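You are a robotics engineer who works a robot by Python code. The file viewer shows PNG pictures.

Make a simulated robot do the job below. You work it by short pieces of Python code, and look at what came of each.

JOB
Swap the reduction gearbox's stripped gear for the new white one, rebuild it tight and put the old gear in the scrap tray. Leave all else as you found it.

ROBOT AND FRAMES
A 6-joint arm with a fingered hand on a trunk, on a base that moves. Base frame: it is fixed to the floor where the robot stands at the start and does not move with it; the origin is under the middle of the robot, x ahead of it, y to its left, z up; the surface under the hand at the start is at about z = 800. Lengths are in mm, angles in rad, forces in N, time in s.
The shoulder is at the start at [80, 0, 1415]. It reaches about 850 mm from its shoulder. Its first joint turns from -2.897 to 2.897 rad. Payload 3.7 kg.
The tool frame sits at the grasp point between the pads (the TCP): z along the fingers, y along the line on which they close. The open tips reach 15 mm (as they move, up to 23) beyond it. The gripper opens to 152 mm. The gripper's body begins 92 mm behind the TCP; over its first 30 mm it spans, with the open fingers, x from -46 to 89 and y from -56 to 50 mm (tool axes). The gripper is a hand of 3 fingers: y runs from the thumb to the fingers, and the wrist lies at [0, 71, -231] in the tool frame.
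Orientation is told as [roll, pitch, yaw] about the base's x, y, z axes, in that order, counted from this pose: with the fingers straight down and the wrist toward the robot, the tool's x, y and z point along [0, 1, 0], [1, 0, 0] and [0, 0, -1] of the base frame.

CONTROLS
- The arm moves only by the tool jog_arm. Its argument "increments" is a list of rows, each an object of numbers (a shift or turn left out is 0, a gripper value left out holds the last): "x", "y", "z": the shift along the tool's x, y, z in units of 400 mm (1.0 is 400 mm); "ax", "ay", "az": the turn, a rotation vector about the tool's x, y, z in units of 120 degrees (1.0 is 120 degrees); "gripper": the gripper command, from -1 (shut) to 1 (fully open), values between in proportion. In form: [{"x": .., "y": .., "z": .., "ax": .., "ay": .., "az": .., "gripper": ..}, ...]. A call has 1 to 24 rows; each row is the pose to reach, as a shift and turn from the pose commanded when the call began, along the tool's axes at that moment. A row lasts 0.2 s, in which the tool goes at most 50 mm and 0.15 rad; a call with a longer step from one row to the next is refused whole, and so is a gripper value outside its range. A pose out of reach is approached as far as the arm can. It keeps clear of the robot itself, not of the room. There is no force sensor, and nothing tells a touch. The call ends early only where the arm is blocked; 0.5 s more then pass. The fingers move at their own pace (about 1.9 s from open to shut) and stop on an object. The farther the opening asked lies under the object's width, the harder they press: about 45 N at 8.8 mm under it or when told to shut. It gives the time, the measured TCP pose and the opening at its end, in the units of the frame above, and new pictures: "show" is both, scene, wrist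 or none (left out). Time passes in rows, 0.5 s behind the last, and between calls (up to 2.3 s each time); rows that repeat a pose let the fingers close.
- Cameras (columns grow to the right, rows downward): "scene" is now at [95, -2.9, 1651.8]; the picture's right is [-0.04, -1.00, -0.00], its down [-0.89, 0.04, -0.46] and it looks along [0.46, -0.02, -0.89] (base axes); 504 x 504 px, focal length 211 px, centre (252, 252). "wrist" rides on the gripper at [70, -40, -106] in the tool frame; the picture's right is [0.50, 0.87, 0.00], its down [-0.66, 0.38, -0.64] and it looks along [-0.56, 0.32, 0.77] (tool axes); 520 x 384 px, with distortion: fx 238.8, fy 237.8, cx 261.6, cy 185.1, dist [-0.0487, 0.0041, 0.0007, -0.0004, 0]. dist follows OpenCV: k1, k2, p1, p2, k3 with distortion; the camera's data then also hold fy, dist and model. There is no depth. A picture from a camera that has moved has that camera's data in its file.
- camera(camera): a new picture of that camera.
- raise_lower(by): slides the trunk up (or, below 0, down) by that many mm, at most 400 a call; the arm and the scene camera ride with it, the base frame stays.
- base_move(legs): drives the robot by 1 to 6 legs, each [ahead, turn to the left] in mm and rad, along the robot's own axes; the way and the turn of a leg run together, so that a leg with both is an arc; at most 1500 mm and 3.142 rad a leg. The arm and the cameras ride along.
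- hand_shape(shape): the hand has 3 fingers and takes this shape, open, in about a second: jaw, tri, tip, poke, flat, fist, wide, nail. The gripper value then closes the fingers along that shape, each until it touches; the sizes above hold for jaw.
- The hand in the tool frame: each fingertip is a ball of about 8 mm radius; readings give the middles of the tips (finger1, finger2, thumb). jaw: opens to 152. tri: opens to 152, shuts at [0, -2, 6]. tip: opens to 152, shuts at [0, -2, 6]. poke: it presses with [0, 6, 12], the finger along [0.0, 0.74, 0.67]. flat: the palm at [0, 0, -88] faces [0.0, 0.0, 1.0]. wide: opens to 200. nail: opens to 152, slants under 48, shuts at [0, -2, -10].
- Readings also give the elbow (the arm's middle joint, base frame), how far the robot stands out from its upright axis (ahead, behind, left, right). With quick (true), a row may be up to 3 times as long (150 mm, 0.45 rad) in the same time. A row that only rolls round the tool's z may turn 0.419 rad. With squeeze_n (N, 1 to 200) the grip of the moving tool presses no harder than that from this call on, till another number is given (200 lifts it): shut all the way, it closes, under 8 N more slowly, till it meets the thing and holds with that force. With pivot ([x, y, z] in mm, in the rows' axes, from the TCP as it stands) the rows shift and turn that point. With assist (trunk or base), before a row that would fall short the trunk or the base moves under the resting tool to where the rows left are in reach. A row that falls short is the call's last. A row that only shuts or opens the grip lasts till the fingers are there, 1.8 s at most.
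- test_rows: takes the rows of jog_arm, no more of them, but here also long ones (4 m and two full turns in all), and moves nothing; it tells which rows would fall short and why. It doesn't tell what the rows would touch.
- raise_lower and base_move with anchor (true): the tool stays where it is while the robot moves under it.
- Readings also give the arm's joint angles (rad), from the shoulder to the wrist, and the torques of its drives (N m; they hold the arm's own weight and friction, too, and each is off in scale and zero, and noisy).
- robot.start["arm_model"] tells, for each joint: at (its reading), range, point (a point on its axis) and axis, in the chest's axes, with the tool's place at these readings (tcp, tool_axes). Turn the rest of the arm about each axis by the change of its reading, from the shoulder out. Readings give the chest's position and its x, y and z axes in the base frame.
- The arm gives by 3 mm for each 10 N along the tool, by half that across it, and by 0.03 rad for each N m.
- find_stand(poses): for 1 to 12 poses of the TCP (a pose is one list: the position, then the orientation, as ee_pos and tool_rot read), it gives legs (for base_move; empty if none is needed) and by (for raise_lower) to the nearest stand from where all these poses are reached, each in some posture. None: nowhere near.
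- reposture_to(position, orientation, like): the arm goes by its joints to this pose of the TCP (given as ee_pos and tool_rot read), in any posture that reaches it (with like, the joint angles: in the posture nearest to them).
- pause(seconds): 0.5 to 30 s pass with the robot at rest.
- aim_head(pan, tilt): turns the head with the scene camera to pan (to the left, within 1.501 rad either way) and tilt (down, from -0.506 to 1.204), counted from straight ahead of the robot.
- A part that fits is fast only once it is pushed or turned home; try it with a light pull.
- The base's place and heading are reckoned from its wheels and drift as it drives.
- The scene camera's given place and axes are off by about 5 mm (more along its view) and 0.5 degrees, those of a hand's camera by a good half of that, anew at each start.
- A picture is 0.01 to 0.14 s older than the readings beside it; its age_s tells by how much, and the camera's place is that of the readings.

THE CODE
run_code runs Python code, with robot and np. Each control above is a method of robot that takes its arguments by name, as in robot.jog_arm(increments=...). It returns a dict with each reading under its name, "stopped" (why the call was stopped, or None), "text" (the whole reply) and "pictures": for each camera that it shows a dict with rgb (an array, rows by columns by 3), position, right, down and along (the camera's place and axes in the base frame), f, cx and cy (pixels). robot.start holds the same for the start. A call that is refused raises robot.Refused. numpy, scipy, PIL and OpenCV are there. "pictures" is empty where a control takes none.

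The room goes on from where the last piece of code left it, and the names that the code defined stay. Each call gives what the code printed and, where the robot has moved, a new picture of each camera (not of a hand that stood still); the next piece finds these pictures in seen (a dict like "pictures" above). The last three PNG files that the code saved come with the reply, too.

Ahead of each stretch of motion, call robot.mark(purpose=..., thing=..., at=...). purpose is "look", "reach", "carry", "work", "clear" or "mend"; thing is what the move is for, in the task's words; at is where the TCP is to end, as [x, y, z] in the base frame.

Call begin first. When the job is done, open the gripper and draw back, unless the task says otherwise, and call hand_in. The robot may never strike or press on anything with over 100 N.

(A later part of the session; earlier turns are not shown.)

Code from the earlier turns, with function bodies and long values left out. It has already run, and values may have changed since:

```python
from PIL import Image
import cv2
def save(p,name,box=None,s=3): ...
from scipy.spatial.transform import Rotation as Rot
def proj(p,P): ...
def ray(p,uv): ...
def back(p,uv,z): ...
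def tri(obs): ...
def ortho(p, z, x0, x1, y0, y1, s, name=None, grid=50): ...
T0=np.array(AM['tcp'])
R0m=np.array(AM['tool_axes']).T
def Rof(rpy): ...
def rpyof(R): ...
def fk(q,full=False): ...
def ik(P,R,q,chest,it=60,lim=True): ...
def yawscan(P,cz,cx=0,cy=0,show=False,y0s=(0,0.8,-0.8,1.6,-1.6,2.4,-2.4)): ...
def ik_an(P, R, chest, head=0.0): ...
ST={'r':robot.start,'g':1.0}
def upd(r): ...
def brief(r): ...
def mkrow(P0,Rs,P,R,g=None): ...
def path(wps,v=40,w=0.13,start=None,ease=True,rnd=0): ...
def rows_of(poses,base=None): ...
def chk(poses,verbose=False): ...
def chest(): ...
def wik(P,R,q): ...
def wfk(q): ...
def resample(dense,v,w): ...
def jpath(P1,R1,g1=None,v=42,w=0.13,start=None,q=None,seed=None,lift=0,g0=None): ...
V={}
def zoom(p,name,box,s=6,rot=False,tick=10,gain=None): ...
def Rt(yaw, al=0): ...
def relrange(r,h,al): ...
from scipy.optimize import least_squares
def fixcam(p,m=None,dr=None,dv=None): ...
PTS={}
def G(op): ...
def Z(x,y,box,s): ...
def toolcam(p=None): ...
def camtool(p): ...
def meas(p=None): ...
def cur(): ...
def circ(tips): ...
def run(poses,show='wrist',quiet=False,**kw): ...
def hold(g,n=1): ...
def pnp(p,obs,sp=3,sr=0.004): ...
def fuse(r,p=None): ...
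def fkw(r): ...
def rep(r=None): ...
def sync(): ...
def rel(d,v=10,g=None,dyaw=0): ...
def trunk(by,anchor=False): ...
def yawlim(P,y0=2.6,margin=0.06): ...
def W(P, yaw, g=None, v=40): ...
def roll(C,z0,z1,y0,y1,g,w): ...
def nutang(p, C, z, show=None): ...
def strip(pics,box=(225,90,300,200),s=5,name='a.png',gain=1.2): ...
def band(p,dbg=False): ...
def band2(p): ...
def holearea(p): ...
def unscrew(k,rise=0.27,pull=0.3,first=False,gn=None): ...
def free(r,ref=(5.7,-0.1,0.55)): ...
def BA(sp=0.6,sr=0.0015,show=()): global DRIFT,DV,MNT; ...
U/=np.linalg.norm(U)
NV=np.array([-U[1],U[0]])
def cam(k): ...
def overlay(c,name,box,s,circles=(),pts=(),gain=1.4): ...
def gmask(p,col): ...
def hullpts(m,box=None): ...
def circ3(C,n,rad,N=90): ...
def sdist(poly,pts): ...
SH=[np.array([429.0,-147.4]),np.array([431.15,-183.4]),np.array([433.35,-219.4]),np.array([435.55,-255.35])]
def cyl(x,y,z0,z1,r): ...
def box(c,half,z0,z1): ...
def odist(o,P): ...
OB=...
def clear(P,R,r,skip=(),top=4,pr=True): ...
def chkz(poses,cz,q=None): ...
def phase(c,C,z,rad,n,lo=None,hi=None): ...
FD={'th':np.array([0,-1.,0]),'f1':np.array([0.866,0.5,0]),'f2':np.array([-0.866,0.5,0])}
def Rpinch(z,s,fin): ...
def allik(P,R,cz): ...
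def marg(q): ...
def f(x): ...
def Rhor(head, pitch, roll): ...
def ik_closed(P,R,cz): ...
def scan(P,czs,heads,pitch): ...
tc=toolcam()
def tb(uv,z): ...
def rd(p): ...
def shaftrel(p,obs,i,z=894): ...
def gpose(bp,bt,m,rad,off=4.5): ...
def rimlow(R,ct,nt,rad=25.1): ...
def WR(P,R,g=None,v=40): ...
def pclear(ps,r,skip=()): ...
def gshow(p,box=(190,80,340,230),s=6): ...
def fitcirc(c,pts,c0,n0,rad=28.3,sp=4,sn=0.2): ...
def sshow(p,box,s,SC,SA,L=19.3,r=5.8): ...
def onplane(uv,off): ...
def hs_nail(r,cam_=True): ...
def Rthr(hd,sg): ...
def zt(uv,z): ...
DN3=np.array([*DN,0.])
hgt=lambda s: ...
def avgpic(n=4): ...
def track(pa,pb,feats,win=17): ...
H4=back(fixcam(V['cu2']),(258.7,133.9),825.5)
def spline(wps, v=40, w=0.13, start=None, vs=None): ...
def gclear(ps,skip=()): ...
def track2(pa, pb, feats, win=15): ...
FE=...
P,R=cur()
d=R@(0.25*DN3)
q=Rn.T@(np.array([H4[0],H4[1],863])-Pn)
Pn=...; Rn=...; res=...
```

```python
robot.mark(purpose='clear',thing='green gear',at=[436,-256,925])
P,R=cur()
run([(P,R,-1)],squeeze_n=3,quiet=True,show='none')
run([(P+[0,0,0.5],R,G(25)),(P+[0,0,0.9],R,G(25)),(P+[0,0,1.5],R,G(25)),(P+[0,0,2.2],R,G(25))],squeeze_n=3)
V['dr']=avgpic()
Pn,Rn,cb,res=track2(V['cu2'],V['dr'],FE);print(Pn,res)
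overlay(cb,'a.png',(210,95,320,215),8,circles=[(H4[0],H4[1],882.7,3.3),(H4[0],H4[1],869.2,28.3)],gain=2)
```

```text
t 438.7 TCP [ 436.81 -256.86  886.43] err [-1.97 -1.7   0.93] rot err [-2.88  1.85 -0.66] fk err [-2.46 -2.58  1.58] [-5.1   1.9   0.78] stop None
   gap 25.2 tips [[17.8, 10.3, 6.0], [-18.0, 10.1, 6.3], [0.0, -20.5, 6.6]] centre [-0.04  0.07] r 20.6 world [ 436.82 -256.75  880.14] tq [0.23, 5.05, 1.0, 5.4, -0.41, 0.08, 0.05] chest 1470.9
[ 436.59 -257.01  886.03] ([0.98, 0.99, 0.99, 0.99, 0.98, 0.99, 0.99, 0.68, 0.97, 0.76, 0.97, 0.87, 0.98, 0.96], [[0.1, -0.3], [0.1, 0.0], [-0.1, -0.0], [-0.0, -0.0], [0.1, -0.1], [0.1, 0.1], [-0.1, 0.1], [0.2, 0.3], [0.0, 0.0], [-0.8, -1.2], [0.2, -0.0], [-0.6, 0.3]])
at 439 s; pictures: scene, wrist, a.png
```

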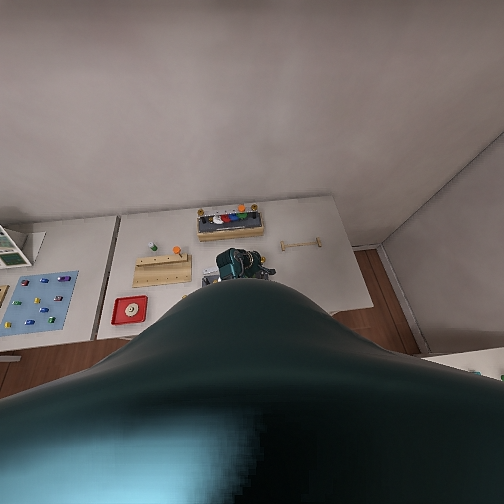

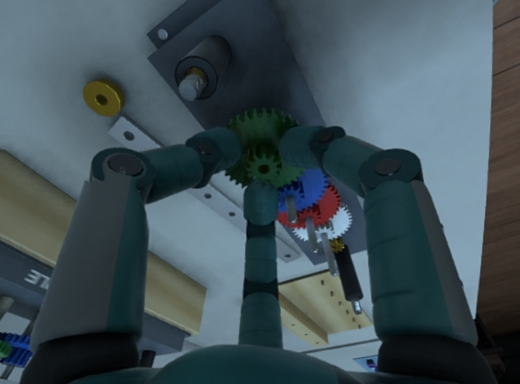

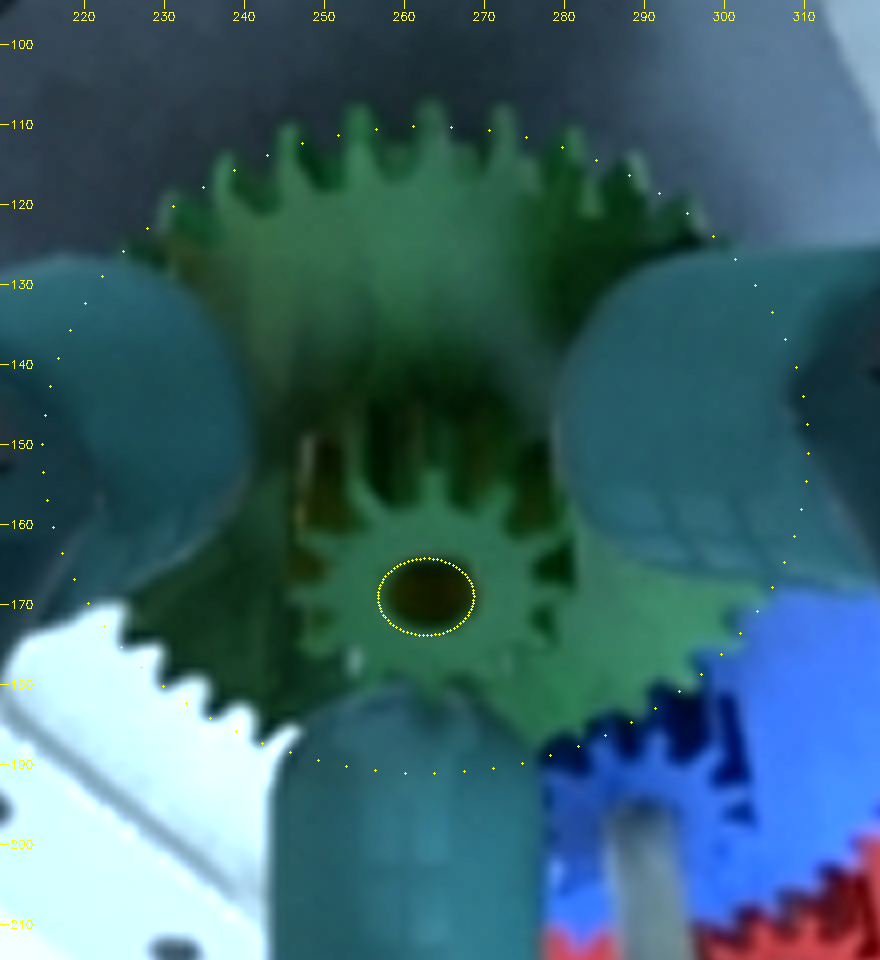

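```python
OB['green']=('c',*SH[3],863,869.5,28.3);OB['greenp']=('c',*SH[3],869,883,10.5)
P,R=cur();BIAS=np.array([-2.3,-2.2,1.0])
up=path([(P+[0,0.8,8],R,G(25),4),(P+[0,0.8,20],R,G(25),12)])
YB=2.316
go=spline([(P+[6,6,34],R,G(30),20),W([490,-215,922],2.24,G(60),35),W([536,-174,905],YB,G(100),25)],start=up[-1][:2])
print(chk(up+go),[clear(P_+BIAS,R_,8+38*(g_+1),pr=False)[0] for P_,R_,g_ in go],clear(go[-1][0]+BIAS,go[-1][1],84,pr=False)[:2])
print([ik_closed([537,-172,z],Rof([0,0,YB]),1470.9) for z in (816,797)])
run(up,squeeze_n=200,quiet=True,show='none')
robot.mark(purpose='mend',thing='fallen bridge',at=[537,-172,816])
run(go,squeeze_n=200,quiet=True,show='none')
r=upd(robot.hand_shape(shape='nail'));ST['g']=1;rep(r)
V['ds']=avgpic();c=fixcam(V['ds'])
overlay(c,'a.png',(130,0,430,300),3.5,pts=[PTS[k] for k in('q1','q3','q4','qR','bBL')]+[[*SH[i],894] for i in range(3)],gain=1.4)
```

```text
([], np.float64(0.12), array([-0.33,  0.32,  0.  ,  1.3 , -0.64, -1.34, -1.92])) [(19.1, 'sh3', 'f20.0.0'), (19.3, 'sh3', 'f10.0.0'), (15.0, 'sh3', 'f10.0.0'), (21.9, 'sh3', 'f10.0.0'), (31.9, 'sh2', 'f10.0.0'), (35.8, 'sh2', 'f10.0.2')] [(12.7, 'sh2', 'f10.0.0'), (21.8, 'sh3', 'f10.0.0')]
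[[array([-0.34,  0.42,  0.  ,  0.78, -0.76, -1.03, -1.63])], [array([-0.34,  0.5 ,  0.  ,  0.55, -0.83, -0.92, -1.51]), array([-0.34,  0.5 ,  0.  ,  0.55,  2.31,  0.92,  1.64])]]
t 442.6 TCP [ 536.95 -173.93  904.67] err [-1.35 -2.13  0.67] rot err [-4.83  2.34 -1.49] fk err [-2.37 -2.16  0.92] [-2.86  1.7  -0.07] stop None
   gap 146.8 tips [[72.3, 41.8, 6.0], [-73.8, 41.7, 5.1], [0.3, -83.9, 5.8]] centre [-0.72  0.16] r 84.1 world [ 537.38 -173.32  899.03] tq [0.53, 10.08, 1.19, 5.56, -0.45, 0.24, 0.05] chest 1470.9
at 443 s; pictures: scene, wrist, a.png
```

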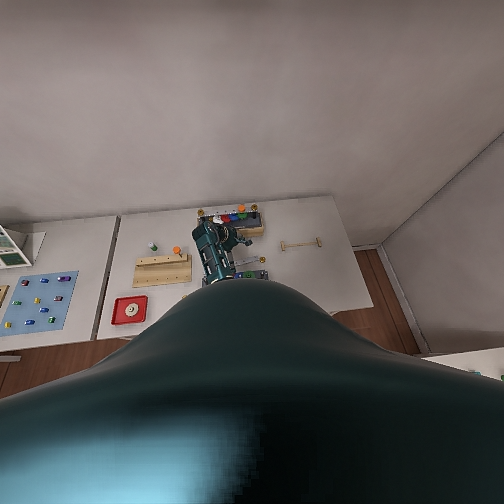

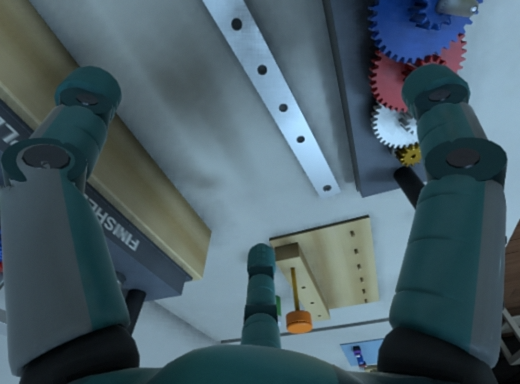

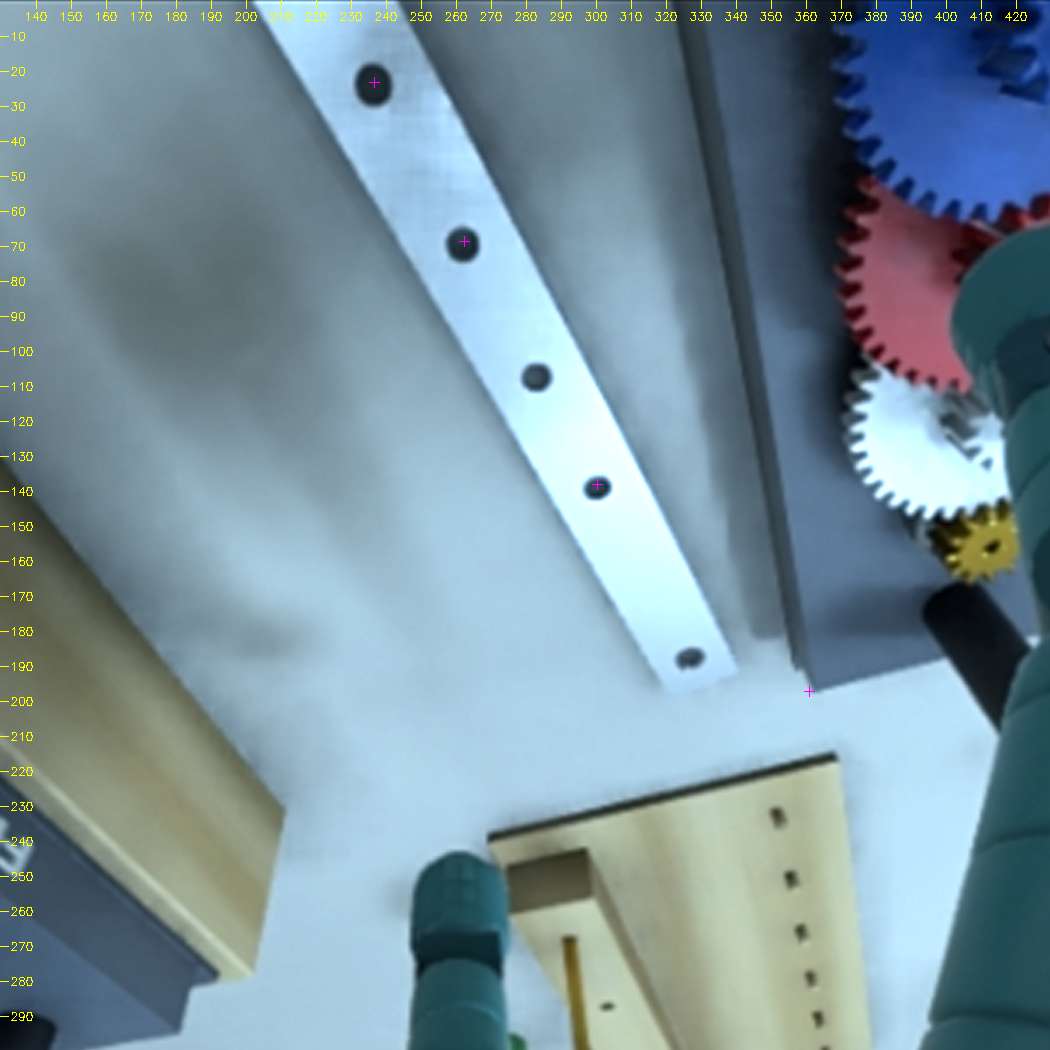

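```python
def blob(p,uv,rad=8,dark=True):
    a=p['rgb'].astype(float).mean(2);u,v=int(round(uv[0])),int(round(uv[1]));w=a[max(0,v-rad):v+rad+1,u-rad:u+rad+1];v0=max(0,v-rad)
    rim=np.r_[w[0],w[-1],w[:,0],w[:,-1]];bg=np.median(rim);mn=np.percentile(w,4)
    m=np.clip((bg-0.15*(bg-mn)-w)/(0.55*(bg-mn)),0,1);n,lab=cv2.connectedComponents((m>0.05).astype(np.uint8));m=m*(lab==lab[v-v0,rad])
    yy,xx=np.mgrid[:w.shape[0],:w.shape[1]];return np.array([(m*xx).sum()/m.sum()+u-rad,(m*yy).sum()/m.sum()+v0]),m.sum()
hs=[blob(c,uv) for uv in[(236.5,24),(262,69.5),(283,107.5),(300,139),(326.5,187.5)]]
for z in (804.5,805.5,806.5):
    X=np.array([back(c,uv,z) for uv,a in hs]);print(z,np.round(X[:,:2],1).tolist(),np.linalg.norm(np.diff(X,axis=0),axis=1))
X=np.array([back(c,uv,805.5) for uv,a in hs]);ax=X[-1]-X[0];ax/=np.linalg.norm(ax);nb=np.array([ax[1],-ax[0],0]);print(ax,np.degrees(np.arctan2(ax[1],ax[0])))
for uv,a in hs:
    p0=back(c,uv,805.5);J=np.array([back(c,uv+e,805.5)-p0 for e in([1,0],[0,1])])[:,:2];print('dia',2*np.sqrt(a*abs(np.linalg.det(J))/np.pi))
for uv in[(203,0),(244,0),(320.5,198),(340.5,191.5),(263,105),(296,105)]:
    p0=back(c,uv,805.5)-X[0];print(uv,round(p0@nb,1),round(p0@ax,1))
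print('base edge',back(c,(331,0),825.5),back(c,(362,197),825.5),back(c,(323.5,0),800.5),back(c,(356.5,190),800.5))
Image.fromarray(np.hstack([zoom(c,None,(225,10,300,120),8),zoom(c,None,(295,130,370,240),8)])).save('a.png')
```

```text
804.5 [[536.1, -234.6], [528.2, -199.1], [520.0, -163.6], [511.9, -128.1], [495.9, -58.2]] [36.38 36.44 36.4  71.73]
805.5 [[536.0, -234.7], [528.1, -199.4], [520.0, -164.0], [511.9, -128.7], [496.0, -59.2]] [36.2  36.26 36.22 71.38]
806.5 [[535.9, -234.8], [528.0, -199.6], [520.0, -164.4], [511.9, -129.3], [496.0, -60.1]] [36.02 36.08 36.04 71.02]
[-0.22  0.97  0.  ] 102.85083317305708
dia 7.9301917179234565
dia 7.671196375804016
dia 7.736570254987295
dia 7.693395625176708
dia 9.317790040023286
(203, 0) 11.7 -23.4
(244, 0) -12.4 -9.1
(320.5, 198) 11.9 191.5
(340.5, 191.5) -11.6 193.5
(263, 105) 14.0 61.9
(296, 105) -10.8 76.3
base edge [ 473.53 -230.64  825.5 ] [463.63 -53.5  825.5 ] [ 473.2  -229.86  800.5 ] [462.65 -40.44 800.5 ]
at 443 s; pictures: a.png
```

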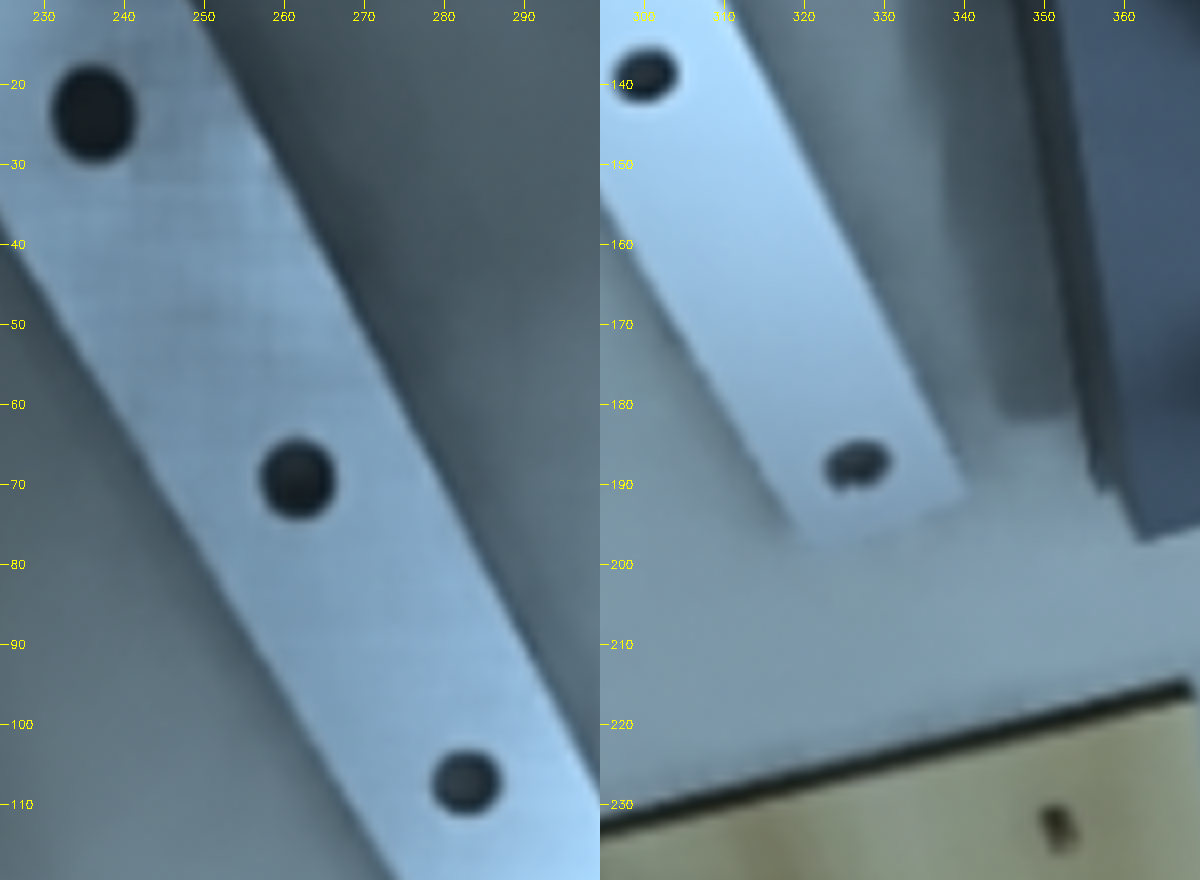

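```python
BCt=np.array([522.2,-174.6,0]);YB=np.arctan2(ax[1],ax[0])+np.radians(30);print(YB)
BIAS=np.array([-2.0,-2.3,0.9]);RB=Rot.from_rotvec([-0.004,0.002,-0.001]).as_matrix()
OB['bridge']=('o',np.array([522.2,-174.6,794.5]),ax,131,12)
P1=BCt+20.5*nb
ps=[(a,b,G(70)) for a,b,_ in path([W([P1[0],P1[1],895],YB,None,3.4),W([P1[0],P1[1],845],YB,None,17)])]
run(ps,squeeze_n=200)
V['dt']=ST['pic'];c=fixcam(V['dt'])
Pn,Rn=camtool(V['dt']);print([np.round(((Pn+Rn@np.array(t))-BCt)@nb,1) for t in ST['r']['fingertips']])
overlay(c,'a.png',(160,40,420,260),4,pts=[PTS[k] for k in('q1','q3','q4')],gain=1.4)
```

```text
2.3186844528875517
Traceback (most recent call last):
  File "code20", line 24, in run
    if not quiet: rep(r)
                  ~~~^^^
  File "code24", line 13, in rep
    p=fuse(r,p);ST['pic']=p;P,R=camtool(p);Pc,Rc=ST['cmd'];Pf,Rf=fkw(r)
                                                                 ~~~^^^
  File "code24", line 8, in fkw
    p,R=fk(np.array(r['joint angles']));Rc=Rot.from_euler('z',-0.0046).as_matrix()
        ~~^^^^^^^^^^^^^^^^^^^^^^^^^^^^^
  File "code3", line 12, in fk
    a=AX[i]/np.linalg.norm(AX[i])
      ~~^^^
IndexError: arrays used as indices must be of integer (or boolean) type
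at 444 s; pictures: scene, wrist
```

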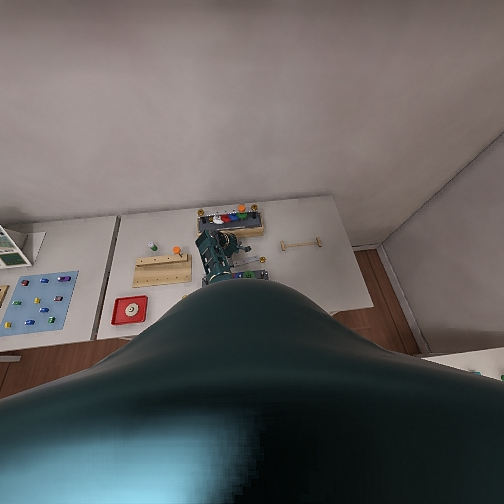

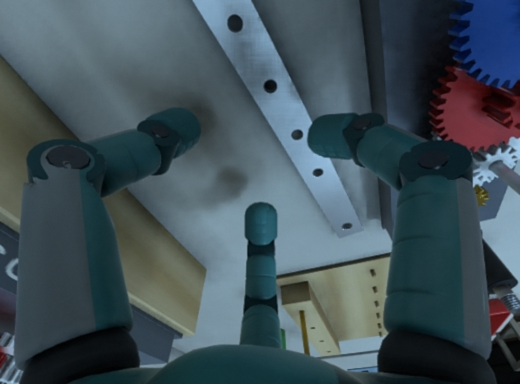

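```python
J=[0,1,3,4,5,6]
rep()
V['dt']=avgpic();c=fixcam(V['dt'])
Pn,Rn=camtool(V['dt']);print([np.round(((Pn+Rn@np.array(t))-BCt)@nb,1) for t in ST['r']['fingertips']])
overlay(c,'a.png',(160,40,420,260),4,pts=[PTS[k] for k in('q1','q3','q4')],gain=1.4)
for r_,z_ in((43,6),(38,-3),(36,-6),(32,-10)):print(r_,z_,proj(tc,[r_*.866,r_*.5,z_]),proj(tc,[0,-r_,z_]))
```

```text
t 444.5 TCP [ 543.13 -170.15  843.98] err [-1.06 -2.41 -0.12] rot err [-1.22  1.43 -3.07] fk err [-2.61 -3.07  0.08] [-1.82  2.64 -3.44] stop None
   gap 69.8 tips [[32.5, 18.9, 4.0], [-31.7, 19.2, 3.8], [-0.7, -44.5, 5.8]] centre [ 0.29 -4.63] r 39.9 world [ 546.05 -173.73  839.44] tq [0.44, 10.18, 1.08, 5.27, -0.48, 0.02, 0.02] chest 1470.9
[np.float64(-16.2), np.float64(39.3), np.float64(44.2)]
43 6 [[333.87 130.  ]] [[185.79 130.35]]
38 -3 [[328.32 143.36]] [[191.14 143.67]]
36 -6 [[325.67 148.41]] [[193.72 148.7 ]]
32 -10 [[319.32 156.6 ]] [[200.   156.84]]
at 444 s; pictures: a.png
```

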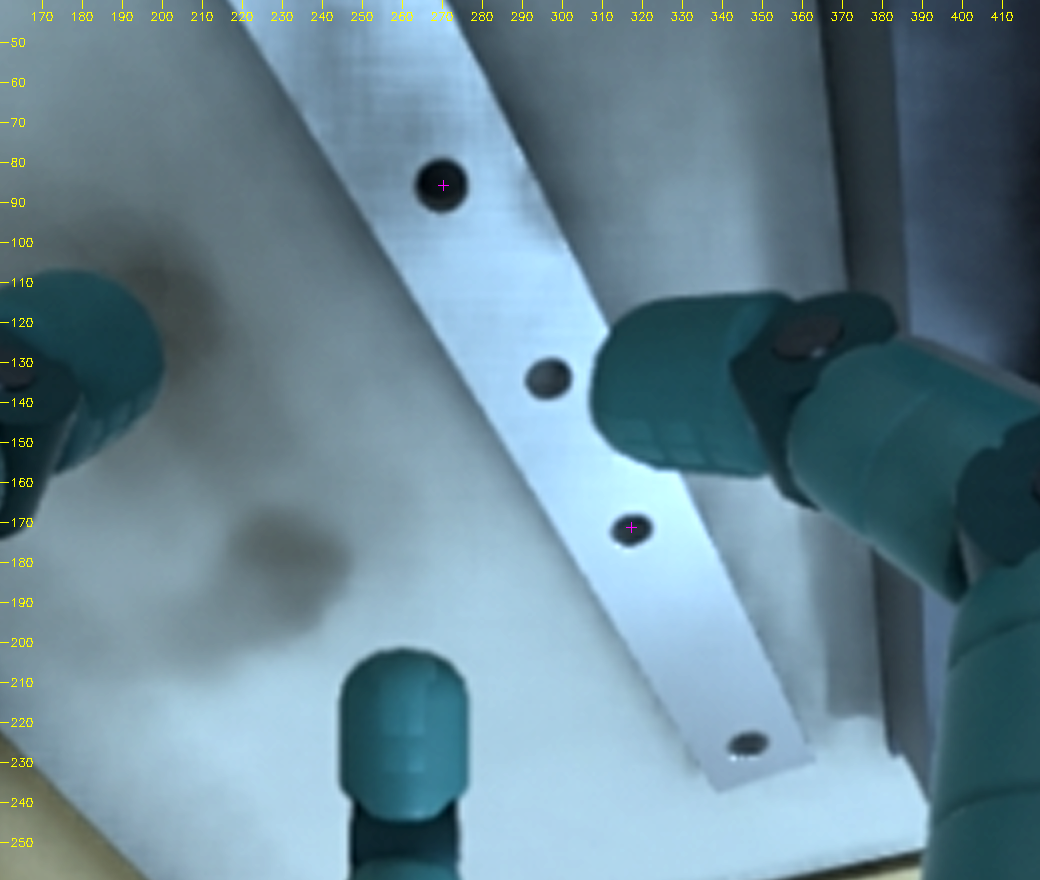

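```python
q=avgpic(2)
im=overlay(fixcam(q),None,(160,80,420,200),5,gain=1.4)
for r_,z_ in((43,6),(37.6,4)):
    for uv in (proj(tc,[r_*.866,r_*.5,z_])[0],proj(tc,[0,-r_,z_])[0]):
        a_=(uv-[160,80]+0.5)*5;cv2.circle(im,(int(a_[0]),int(a_[1])),int(5*16),(255,255,0) if r_==43 else (255,0,255),1)
Image.fromarray(im).save('a.png')
```

```text
at 444 s; pictures: a.png
```

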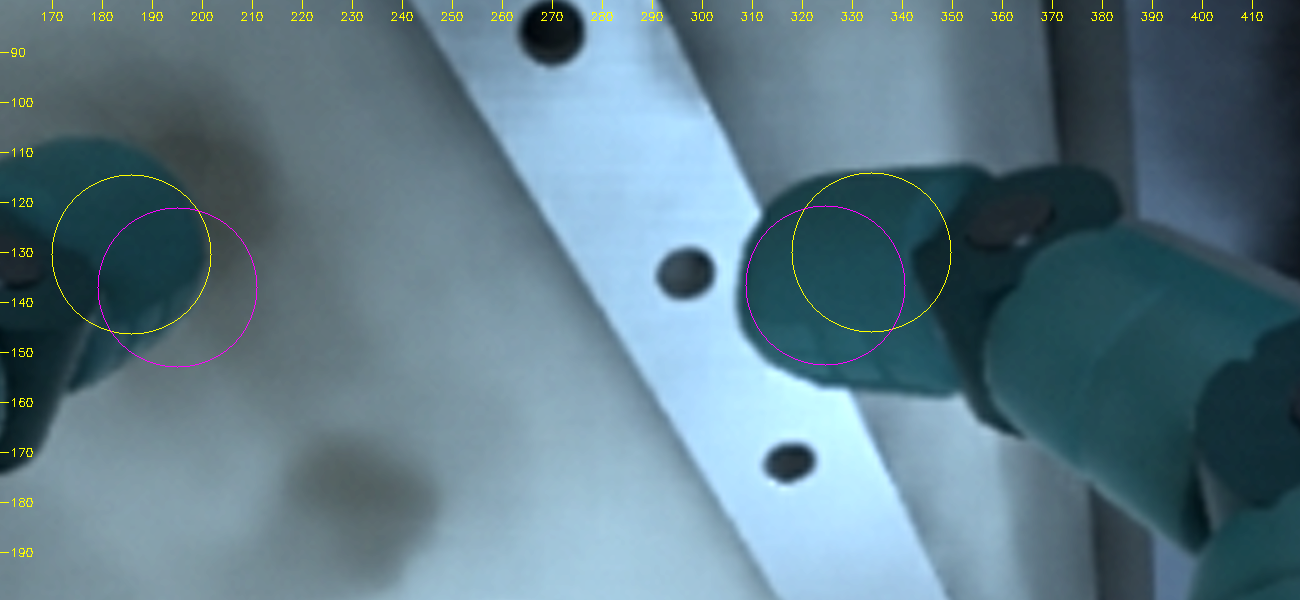

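```python
P,R=cur()
run(path([(P-7*nb+[0,0,-10],R,G(70),12),(P-7*nb+[0,0,-21],R,G(70),6)]),squeeze_n=200)
V['du']=ST['pic'];c=fixcam(V['du'])
Pn,Rn=camtool(V['du']);print([np.round(((Pn+Rn@np.array(t))-BCt)@nb,1) for t in ST['r']['fingertips']],[np.round((Pn+Rn@np.array(t)),1) for t in ST['r']['fingertips']])
overlay(c,'a.png',(220,60,440,260),5,pts=[PTS[k] for k in('q1','q3','q4')],gain=1.4)
```

```text
t 445.9 TCP [ 535.07 -171.52  824.55] err [-2.29 -2.23  1.45] rot err [-3.3   0.03 -3.93] fk err [-3.05 -2.41  1.17] [-1.69  0.87 -2.79] stop None
   gap 69.6 tips [[36.6, 22.0, 4.9], [-37.7, 22.8, 4.5], [-0.2, -43.1, 4.6]] centre [-0.79  0.18] r 43.3 world [ 535.54 -170.85  819.88] tq [0.46, 10.79, 1.07, 4.48, -0.5, 0.16, 0.11] chest 1470.9
[np.float64(-29.5), np.float64(34.6), np.float64(34.9)] [array([ 493.3, -180.2,  819.6]), array([ 547.3, -129.2,  820.1]), array([ 564.4, -203.1,  820. ])]
at 446 s; pictures: scene, wrist, a.png
```

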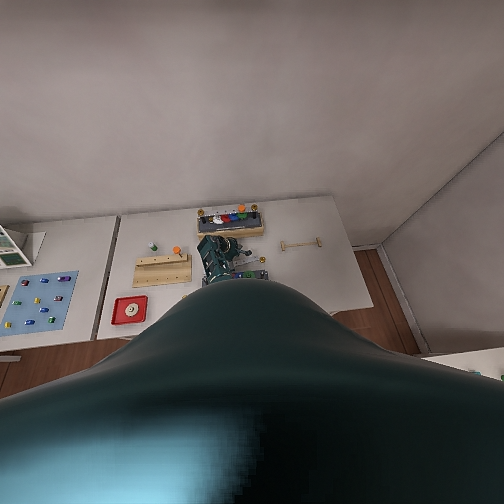

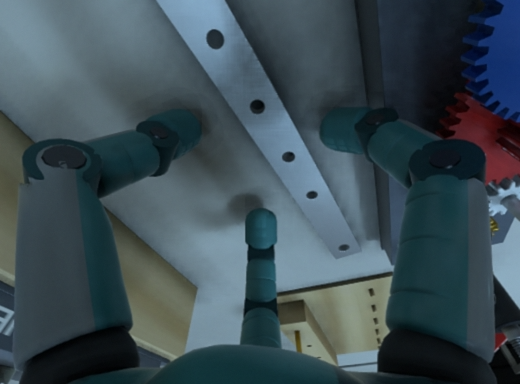

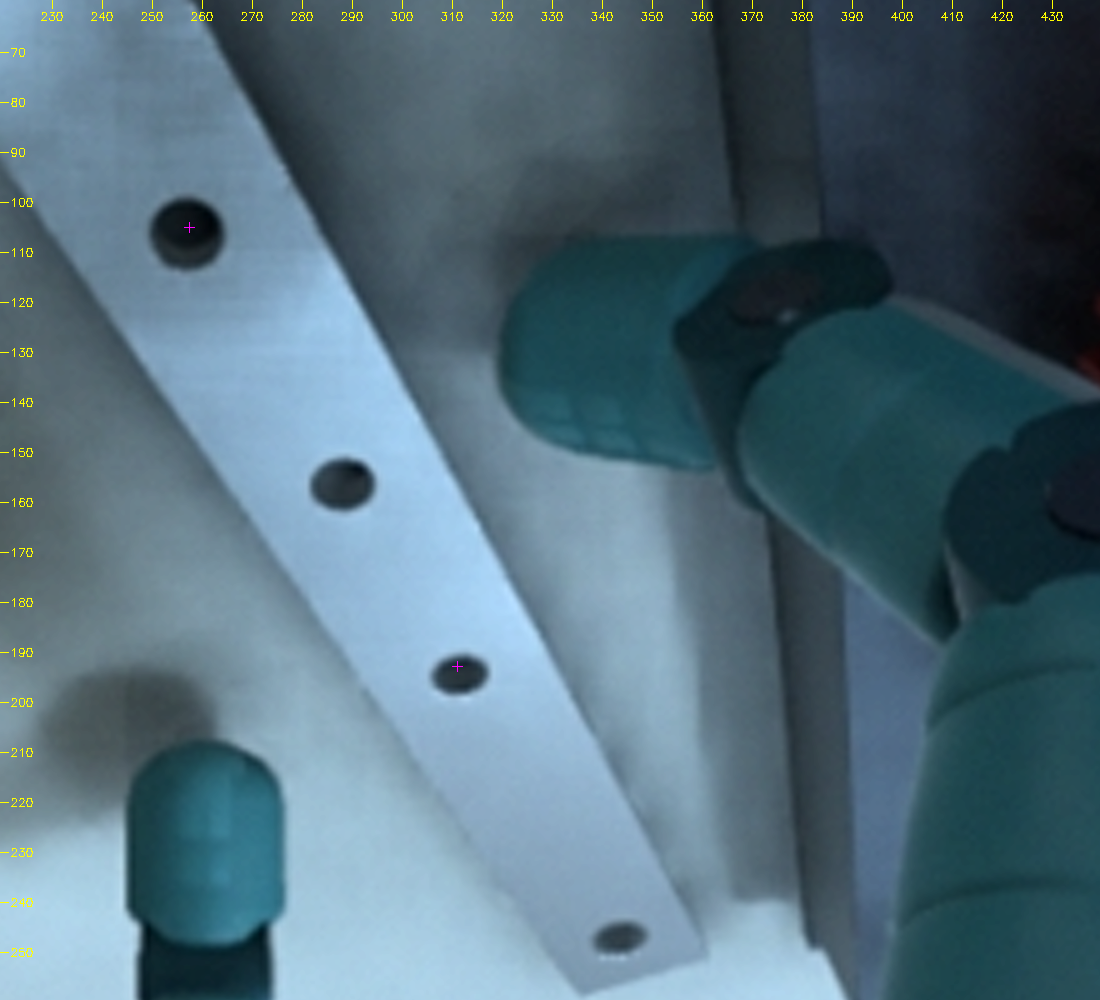

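```python
P,R=cur()
run(path([(P+6*nb+[0,0,-9.6],R,G(70),6),(P+18*nb+[0,0,-9.6],R,G(70),3)]),squeeze_n=200)
V['dv']=avgpic();c=fixcam(V['dv'])
Pn,Rn=camtool(V['dv']);print([np.round((Pn+Rn@np.array(t)),1) for t in ST['r']['fingertips']])
overlay(c,'a.png',(200,20,420,270),4,pts=[np.array(PTS[k])+8*nb for k in('q1','q3','q4')],gain=1.4)
```

```text
t 447.4 TCP [ 552.18 -167.63  813.7 ] err [-2.73 -2.34  0.2 ] rot err [-1.55  1.2  -3.87] fk err [-2.45 -2.61  1.06] [-1.18  0.95 -1.68] stop None
   gap 69.6 tips [[38.5, 22.1, 4.6], [-37.1, 21.6, 5.2], [-0.2, -43.1, 4.6]] centre [0.84 0.37] r 43.5 world [ 551.32 -167.92  808.9 ] tq [0.61, 10.93, 1.15, 4.1, -0.25, 0.27, 0.21] chest 1471.0
[array([ 508.9, -177.5,  809. ]), array([ 564.8, -126.6,  808.6]), array([ 581.6, -199.2,  809. ])]
at 447 s; pictures: scene, wrist, a.png
```

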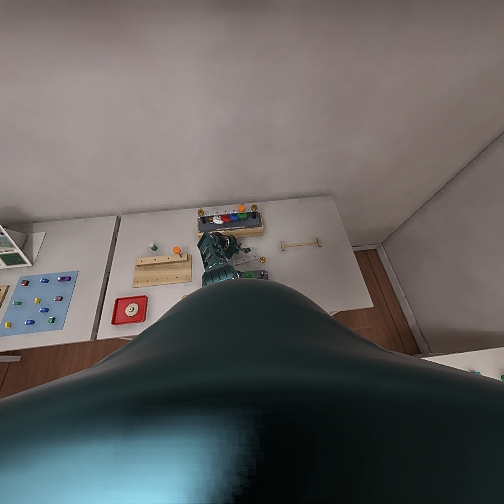

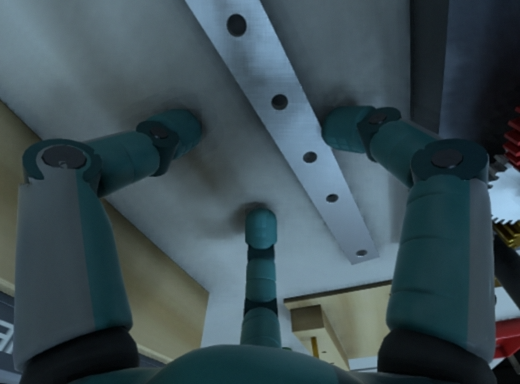

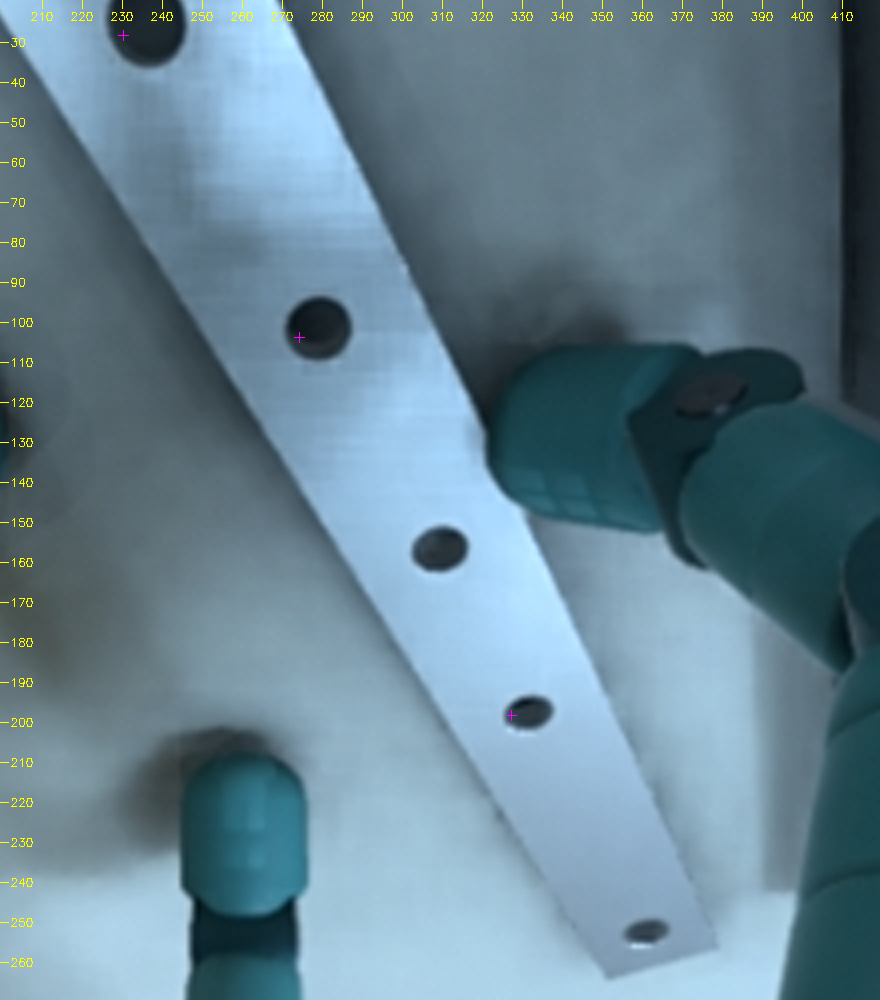

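```python
P,R=cur()
ps=[(P+2.5*nb,R,G(70)),(P+2.5*nb,R,G(70)),(P-5*nb+[0,0,2],R,G(70)),(P-13.4*nb+[0,0,3],R,G(60))]
ps+=[(P-13.4*nb+[0,0,3],R,G(52)),(P-13.4*nb+[0,0,1],R,G(44)),(P-13.4*nb+[0,0,-1],R,G(44)),(P-13.4*nb+[0,0,-3],R,G(44)),(P-13.4*nb+[0,0,-5],R,G(44))]
run(ps,squeeze_n=200)
V['dw']=avgpic();c=fixcam(V['dw']);handspheres=hs_nail
def holes(c,guess,z=806.5):
    hs_=[blob(c,uv,rad) for uv,rad in guess];return np.array([h_[0] for h_ in hs_]),np.array([back(c,h_[0],z) for h_ in hs_])
Q0=np.array([back(fixcam(V['ds']),uv,806.5) for uv,a_ in hs])
g_=proj(c,Q0+7.5*nb);print(g_)
overlay(c,'a.png',(180,0,420,290),3.5,pts=list(Q0+7.5*nb),gain=1.4)
```

```text
t 450.2 TCP [ 538.99 -171.13  807.89] err [-2.86 -2.86 -0.61] rot err [-3.93  0.48 -3.54] fk err [-3.11 -2.91  0.12] [-2.67  1.85 -3.01] stop None
   gap 47.3 tips [[26.6, 14.8, -9.9], [-26.7, 15.2, -10.3], [-0.3, -30.8, -9.9]] centre [-0.16 -0.15] r 30.7 world [ 539.2  -171.13  817.92] tq [0.16, 11.29, 1.19, 4.7, -0.42, 0.08, 0.08] chest 1470.9
[[201.97  52.19]
 [250.12 124.5 ]
 [284.77 176.29]
 [310.18 214.53]
 [344.09 265.85]]
at 450 s; pictures: scene, wrist, a.png
```

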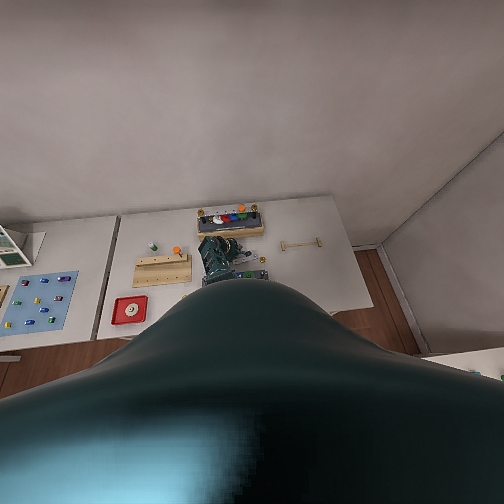

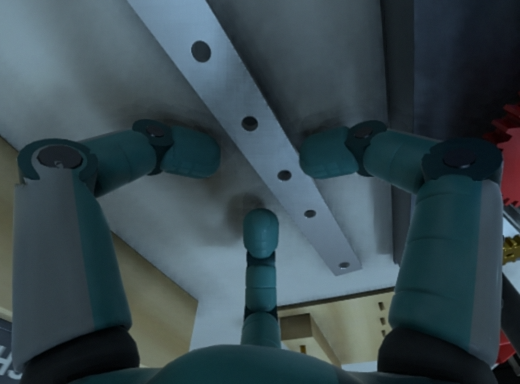

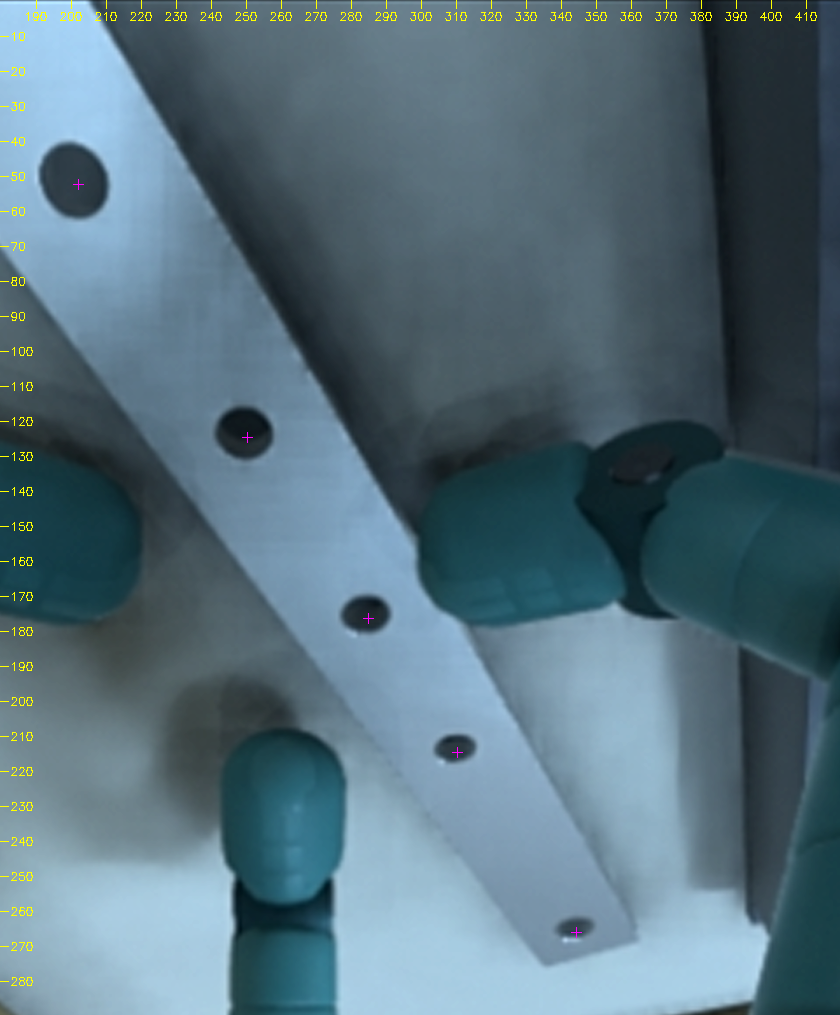

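```python
def bridgetool(p,guess=None,prior=None):
    # hole pixels -> line of holes in the tool frame (centre, axis)
    S_=np.array([-61.5,-25.5,10.5,46.5,117.5]);uv=[];ss=[]
    C0,A0=prior
    for s_,rad in zip(S_,(15,12,10,9,8)):
        g_=proj(tc,C0+s_*A0)[0]
        if g_[1]<rad or g_[1]>375:continue
        u_,ar=blob(p,g_,rad);u_,ar=blob(p,u_,rad);uv.append(u_);ss.append(s_)
    uv=np.array(uv);ss=np.array(ss)
    def mk(x):
        A=A0+x[3]*np.cross(A0,[0,0,1.])+x[4]*np.array([0,0,1.]);return C0+x[:3],A/np.linalg.norm(A)
    f=lambda x:(proj(tc,mk(x)[0]+ss[:,None]*mk(x)[1])-uv).ravel()
    s=least_squares(f,np.zeros(5),x_scale=[1,1,1,.01,.01]);C,A=mk(s.x);return C,A,np.round(s.fun.reshape(-1,2),1).tolist(),uv
Pn,Rn=camtool(V['dw']);BC1=BCt+7.5*nb+[0,0,806.5]
Cb,Ab,res,uv=bridgetool(V['dw'],prior=(Rn.T@(BC1-Pn),Rn.T@ax));F1=FD['f1']/np.linalg.norm(FD['f1']);AL=np.array([-F1[1],F1[0],0])
def brep(Cb,Ab):print('bridge centre: toward f1 %.2f along %.2f z %.2f | yaw %.4f pitch %.4f'%(Cb@F1,Cb@AL,Cb[2],Ab@F1,Ab[2]))
brep(Cb,Ab);print(res)
P,R=cur()
run(path([(P+[0,0,-7],R,G(44),4),(P+[0,0,-10.3],R,G(44),1.7)]),squeeze_n=200)
V['dx']=avgpic()
Cb,Ab,res,uv=bridgetool(V['dx'],prior=(Cb-[0,0,9.5],Ab));brep(Cb,Ab);print(res)
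zoom(V['dx'],'a.png',(180,100,400,260),5,gain=1.6)
```

```text
bridge centre: toward f1 9.48 along -0.38 z 1.98 | yaw 0.0055 pitch 0.0008
[[-0.1, -0.0], [0.1, 0.1], [0.0, -0.1], [0.0, -0.1], [-0.0, 0.1]]
Traceback (most recent call last):
  File "code20", line 24, in run
    if not quiet: rep(r)
                  ~~~^^^
  File "code24", line 13, in rep
    p=fuse(r,p);ST['pic']=p;P,R=camtool(p);Pc,Rc=ST['cmd'];Pf,Rf=fkw(r)
                                                                 ~~~^^^
  File "code24", line 8, in fkw
    p,R=fk(np.array(r['joint angles']));Rc=Rot.from_euler('z',-0.0046).as_matrix()
        ~~^^^^^^^^^^^^^^^^^^^^^^^^^^^^^
  File "code3", line 14, in fk
    Ri=Rot.from_rotvec(a*(q[i]-Q0[i])).as_matrix()
                               ~~^^^
IndexError: index 5 is out of bounds for axis 0 with size 5
at 451 s; pictures: scene, wrist
```

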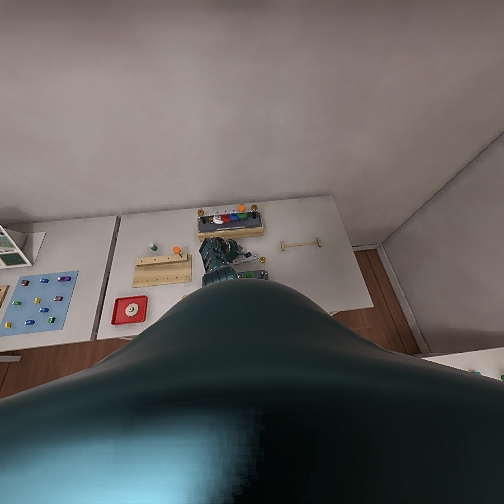

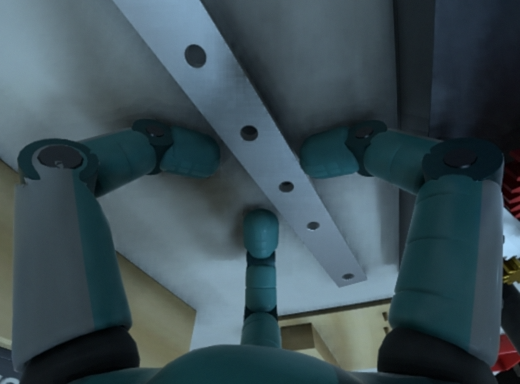

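```python
QH=Q0.copy()
am=robot.start['arm_model']; print(am if len(str(am))<2500 else str(am)[:2500])
import types
used=set()
for f_ in [v_ for v_ in list(globals().values()) if isinstance(v_,types.FunctionType) and v_.__globals__ is globals()]:
    def names(co):
        s=set(co.co_names)
        for k_ in co.co_consts:
            if isinstance(k_,types.CodeType):s|=names(k_)
        return s
    used|={n_ for n_ in names(f_.__code__) if n_ in globals() and not isinstance(globals()[n_],(types.FunctionType,types.ModuleType,type))}
print(sorted(used))
```

```text
{'at': [0.80023, 1.22225, 0.0, 0.31015, -0.5325, -2.00207, -0.90949], 'range': [[-2.86234, 2.86234], [-1.15192, 2.16421], [0.0, 0.0], [0.03491, 2.56563], [-2.86234, 2.86234], [-2.00713, 0.95993], [-3.00197, 3.00197]], 'point': [[80.0, 0.2, 98.3], [80.0, 0.2, 0.1], [147.0, -68.8, -34.9], [311.8, -238.5, -83.5], [369.1, -297.6, -121.7], [493.0, -425.2, -128.5], [448.0, -425.2, -182.1]], 'axis': [[0.0, -0.0002, -1.0], [-0.7175, -0.6966, 0.0001], [0.0, 0.0, 0.0], [-0.7175, -0.6966, 0.0001], [0.6961, -0.717, -0.0381], [-0.6046, -0.614, 0.5075], [-0.6427, -0.0003, -0.7661]], 'slides': [False, False, False, False, False, False, False], 'tcp': [422.3, -425.3, -359.1], 'tool_axes': [[-0.0001, 1.0, -0.0003], [1.0, 0.0001, 0.0001], [0.0001, -0.0003, -1.0]]}
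['AL', 'AX', 'BIAS', 'CAM', 'Cg', 'DN', 'DRIFT', 'DV', 'F1', 'FD', 'GN', 'GO', 'J', 'LOG', 'MNT', 'MP', 'MR', 'NUT', 'NV', 'OB', 'OBS', 'PRE', 'PRIOR', 'PT', 'PTS', 'Q0', 'R0', 'R0m', 'RB', 'RNG', 'RT', 'SG', 'SH', 'ST', 'T', 'T0', 'U', 'W0', 'e', 'gl', 'gn', 'gu', 'n', 'r_', 'ring', 'robot', 'tc', 'x']
at 451 s; pictures: none, as the robot has not moved
```

```python
Q0=np.array(am['at']);print(T0,am['tcp'],R0m.round(3).tolist(),U,NV)
rep()
V['dx']=avgpic()
Cb,Ab,res,uv=bridgetool(V['dx'],prior=(Cb-[0,0,9.5],Ab));brep(Cb,Ab);print(res)
zoom(V['dx'],'a.png',(180,100,400,260),5,gain=1.6)
```

```text
[ 422.3 -425.3 -359.1] [422.3, -425.3, -359.1] [[-0.0, 1.0, 0.0], [1.0, 0.0, -0.0], [-0.0, 0.0, -1.0]] [ 0.06 -1.  ] [1.   0.06]
t 451.4 TCP [ 539.87 -170.67  798.24] err [-1.98 -2.39  0.04] rot err [-1.28  0.24 -5.3 ] fk err [-2.34 -2.47  0.44] [-0.78 -0.49 -5.41] stop None
   gap 47.3 tips [[26.6, 14.8, -9.9], [-26.7, 15.2, -10.3], [-0.3, -30.8, -9.9]] centre [-0.16 -0.15] r 30.7 world [ 540.07 -170.69  808.27] tq [0.26, 11.56, 1.31, 4.18, -0.4, 0.01, 0.05] chest 1470.9
bridge centre: toward f1 9.88 along -0.69 z -8.46 | yaw 0.0064 pitch 0.0018
[[-0.1, 0.0], [0.1, 0.0], [0.1, -0.1], [-0.0, -0.0], [-0.0, 0.1]]
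at 451 s; pictures: a.png
```

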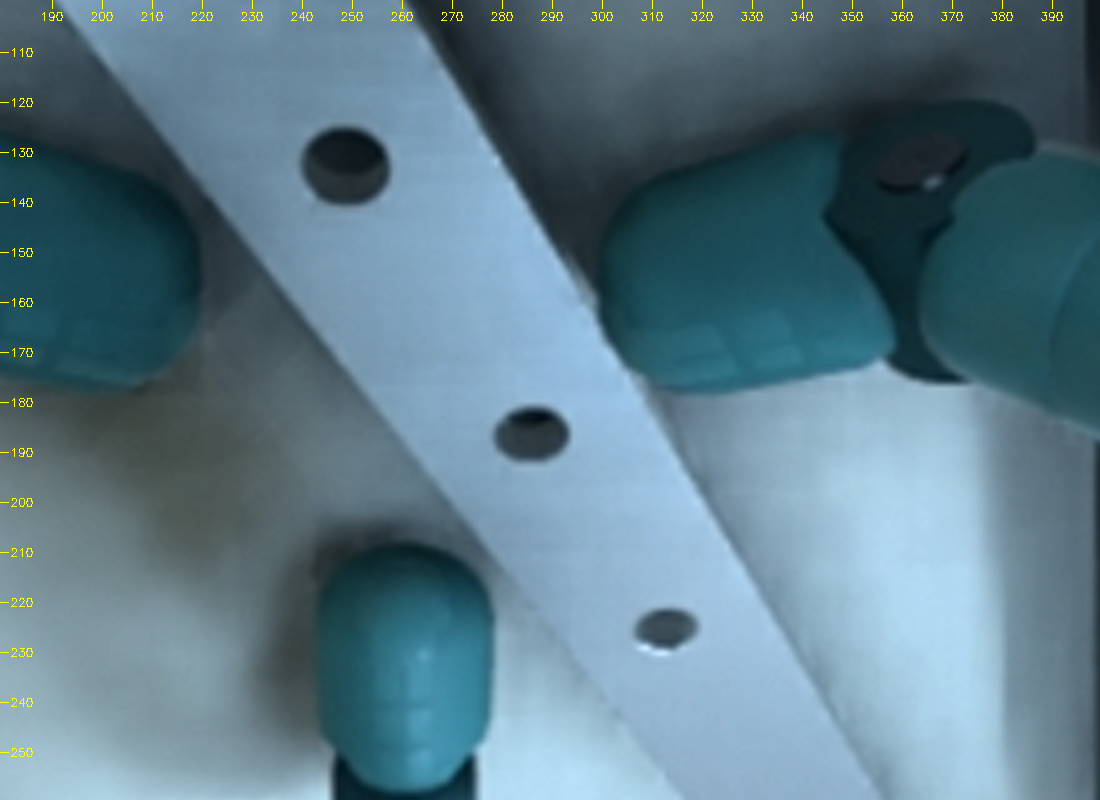

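```python
run(rel([0,0,-1.6],v=2),squeeze_n=200)
V['dy']=avgpic()
Cb,Ab,res,uv=bridgetool(V['dy'],prior=(Cb-[0,0,1],Ab));brep(Cb,Ab);print(res)
```

```text
t 452.1 TCP [ 539.85 -170.72  797.9 ] err [-2.   -2.44  1.3 ] rot err [-3.2   0.27 -4.  ] fk err [-2.44 -2.91  2.06] [-3.2   1.06 -4.2 ] stop None
   gap 46.5 tips [[25.4, 14.8, -11.3], [-26.1, 14.9, -11.3], [-0.3, -30.8, -9.9]] centre [-0.38 -0.71] r 30.1 world [ 540.59 -170.99  808.74] tq [0.41, 10.45, 0.99, 4.15, -0.27, -0.01, 0.1] chest 1471.8
bridge centre: toward f1 9.82 along -0.65 z -8.82 | yaw 0.0056 pitch 0.0015
[[-0.0, 0.0], [0.0, 0.0], [-0.0, -0.0], [0.1, -0.0], [-0.1, 0.0]]
at 452 s; pictures: scene, wrist
```

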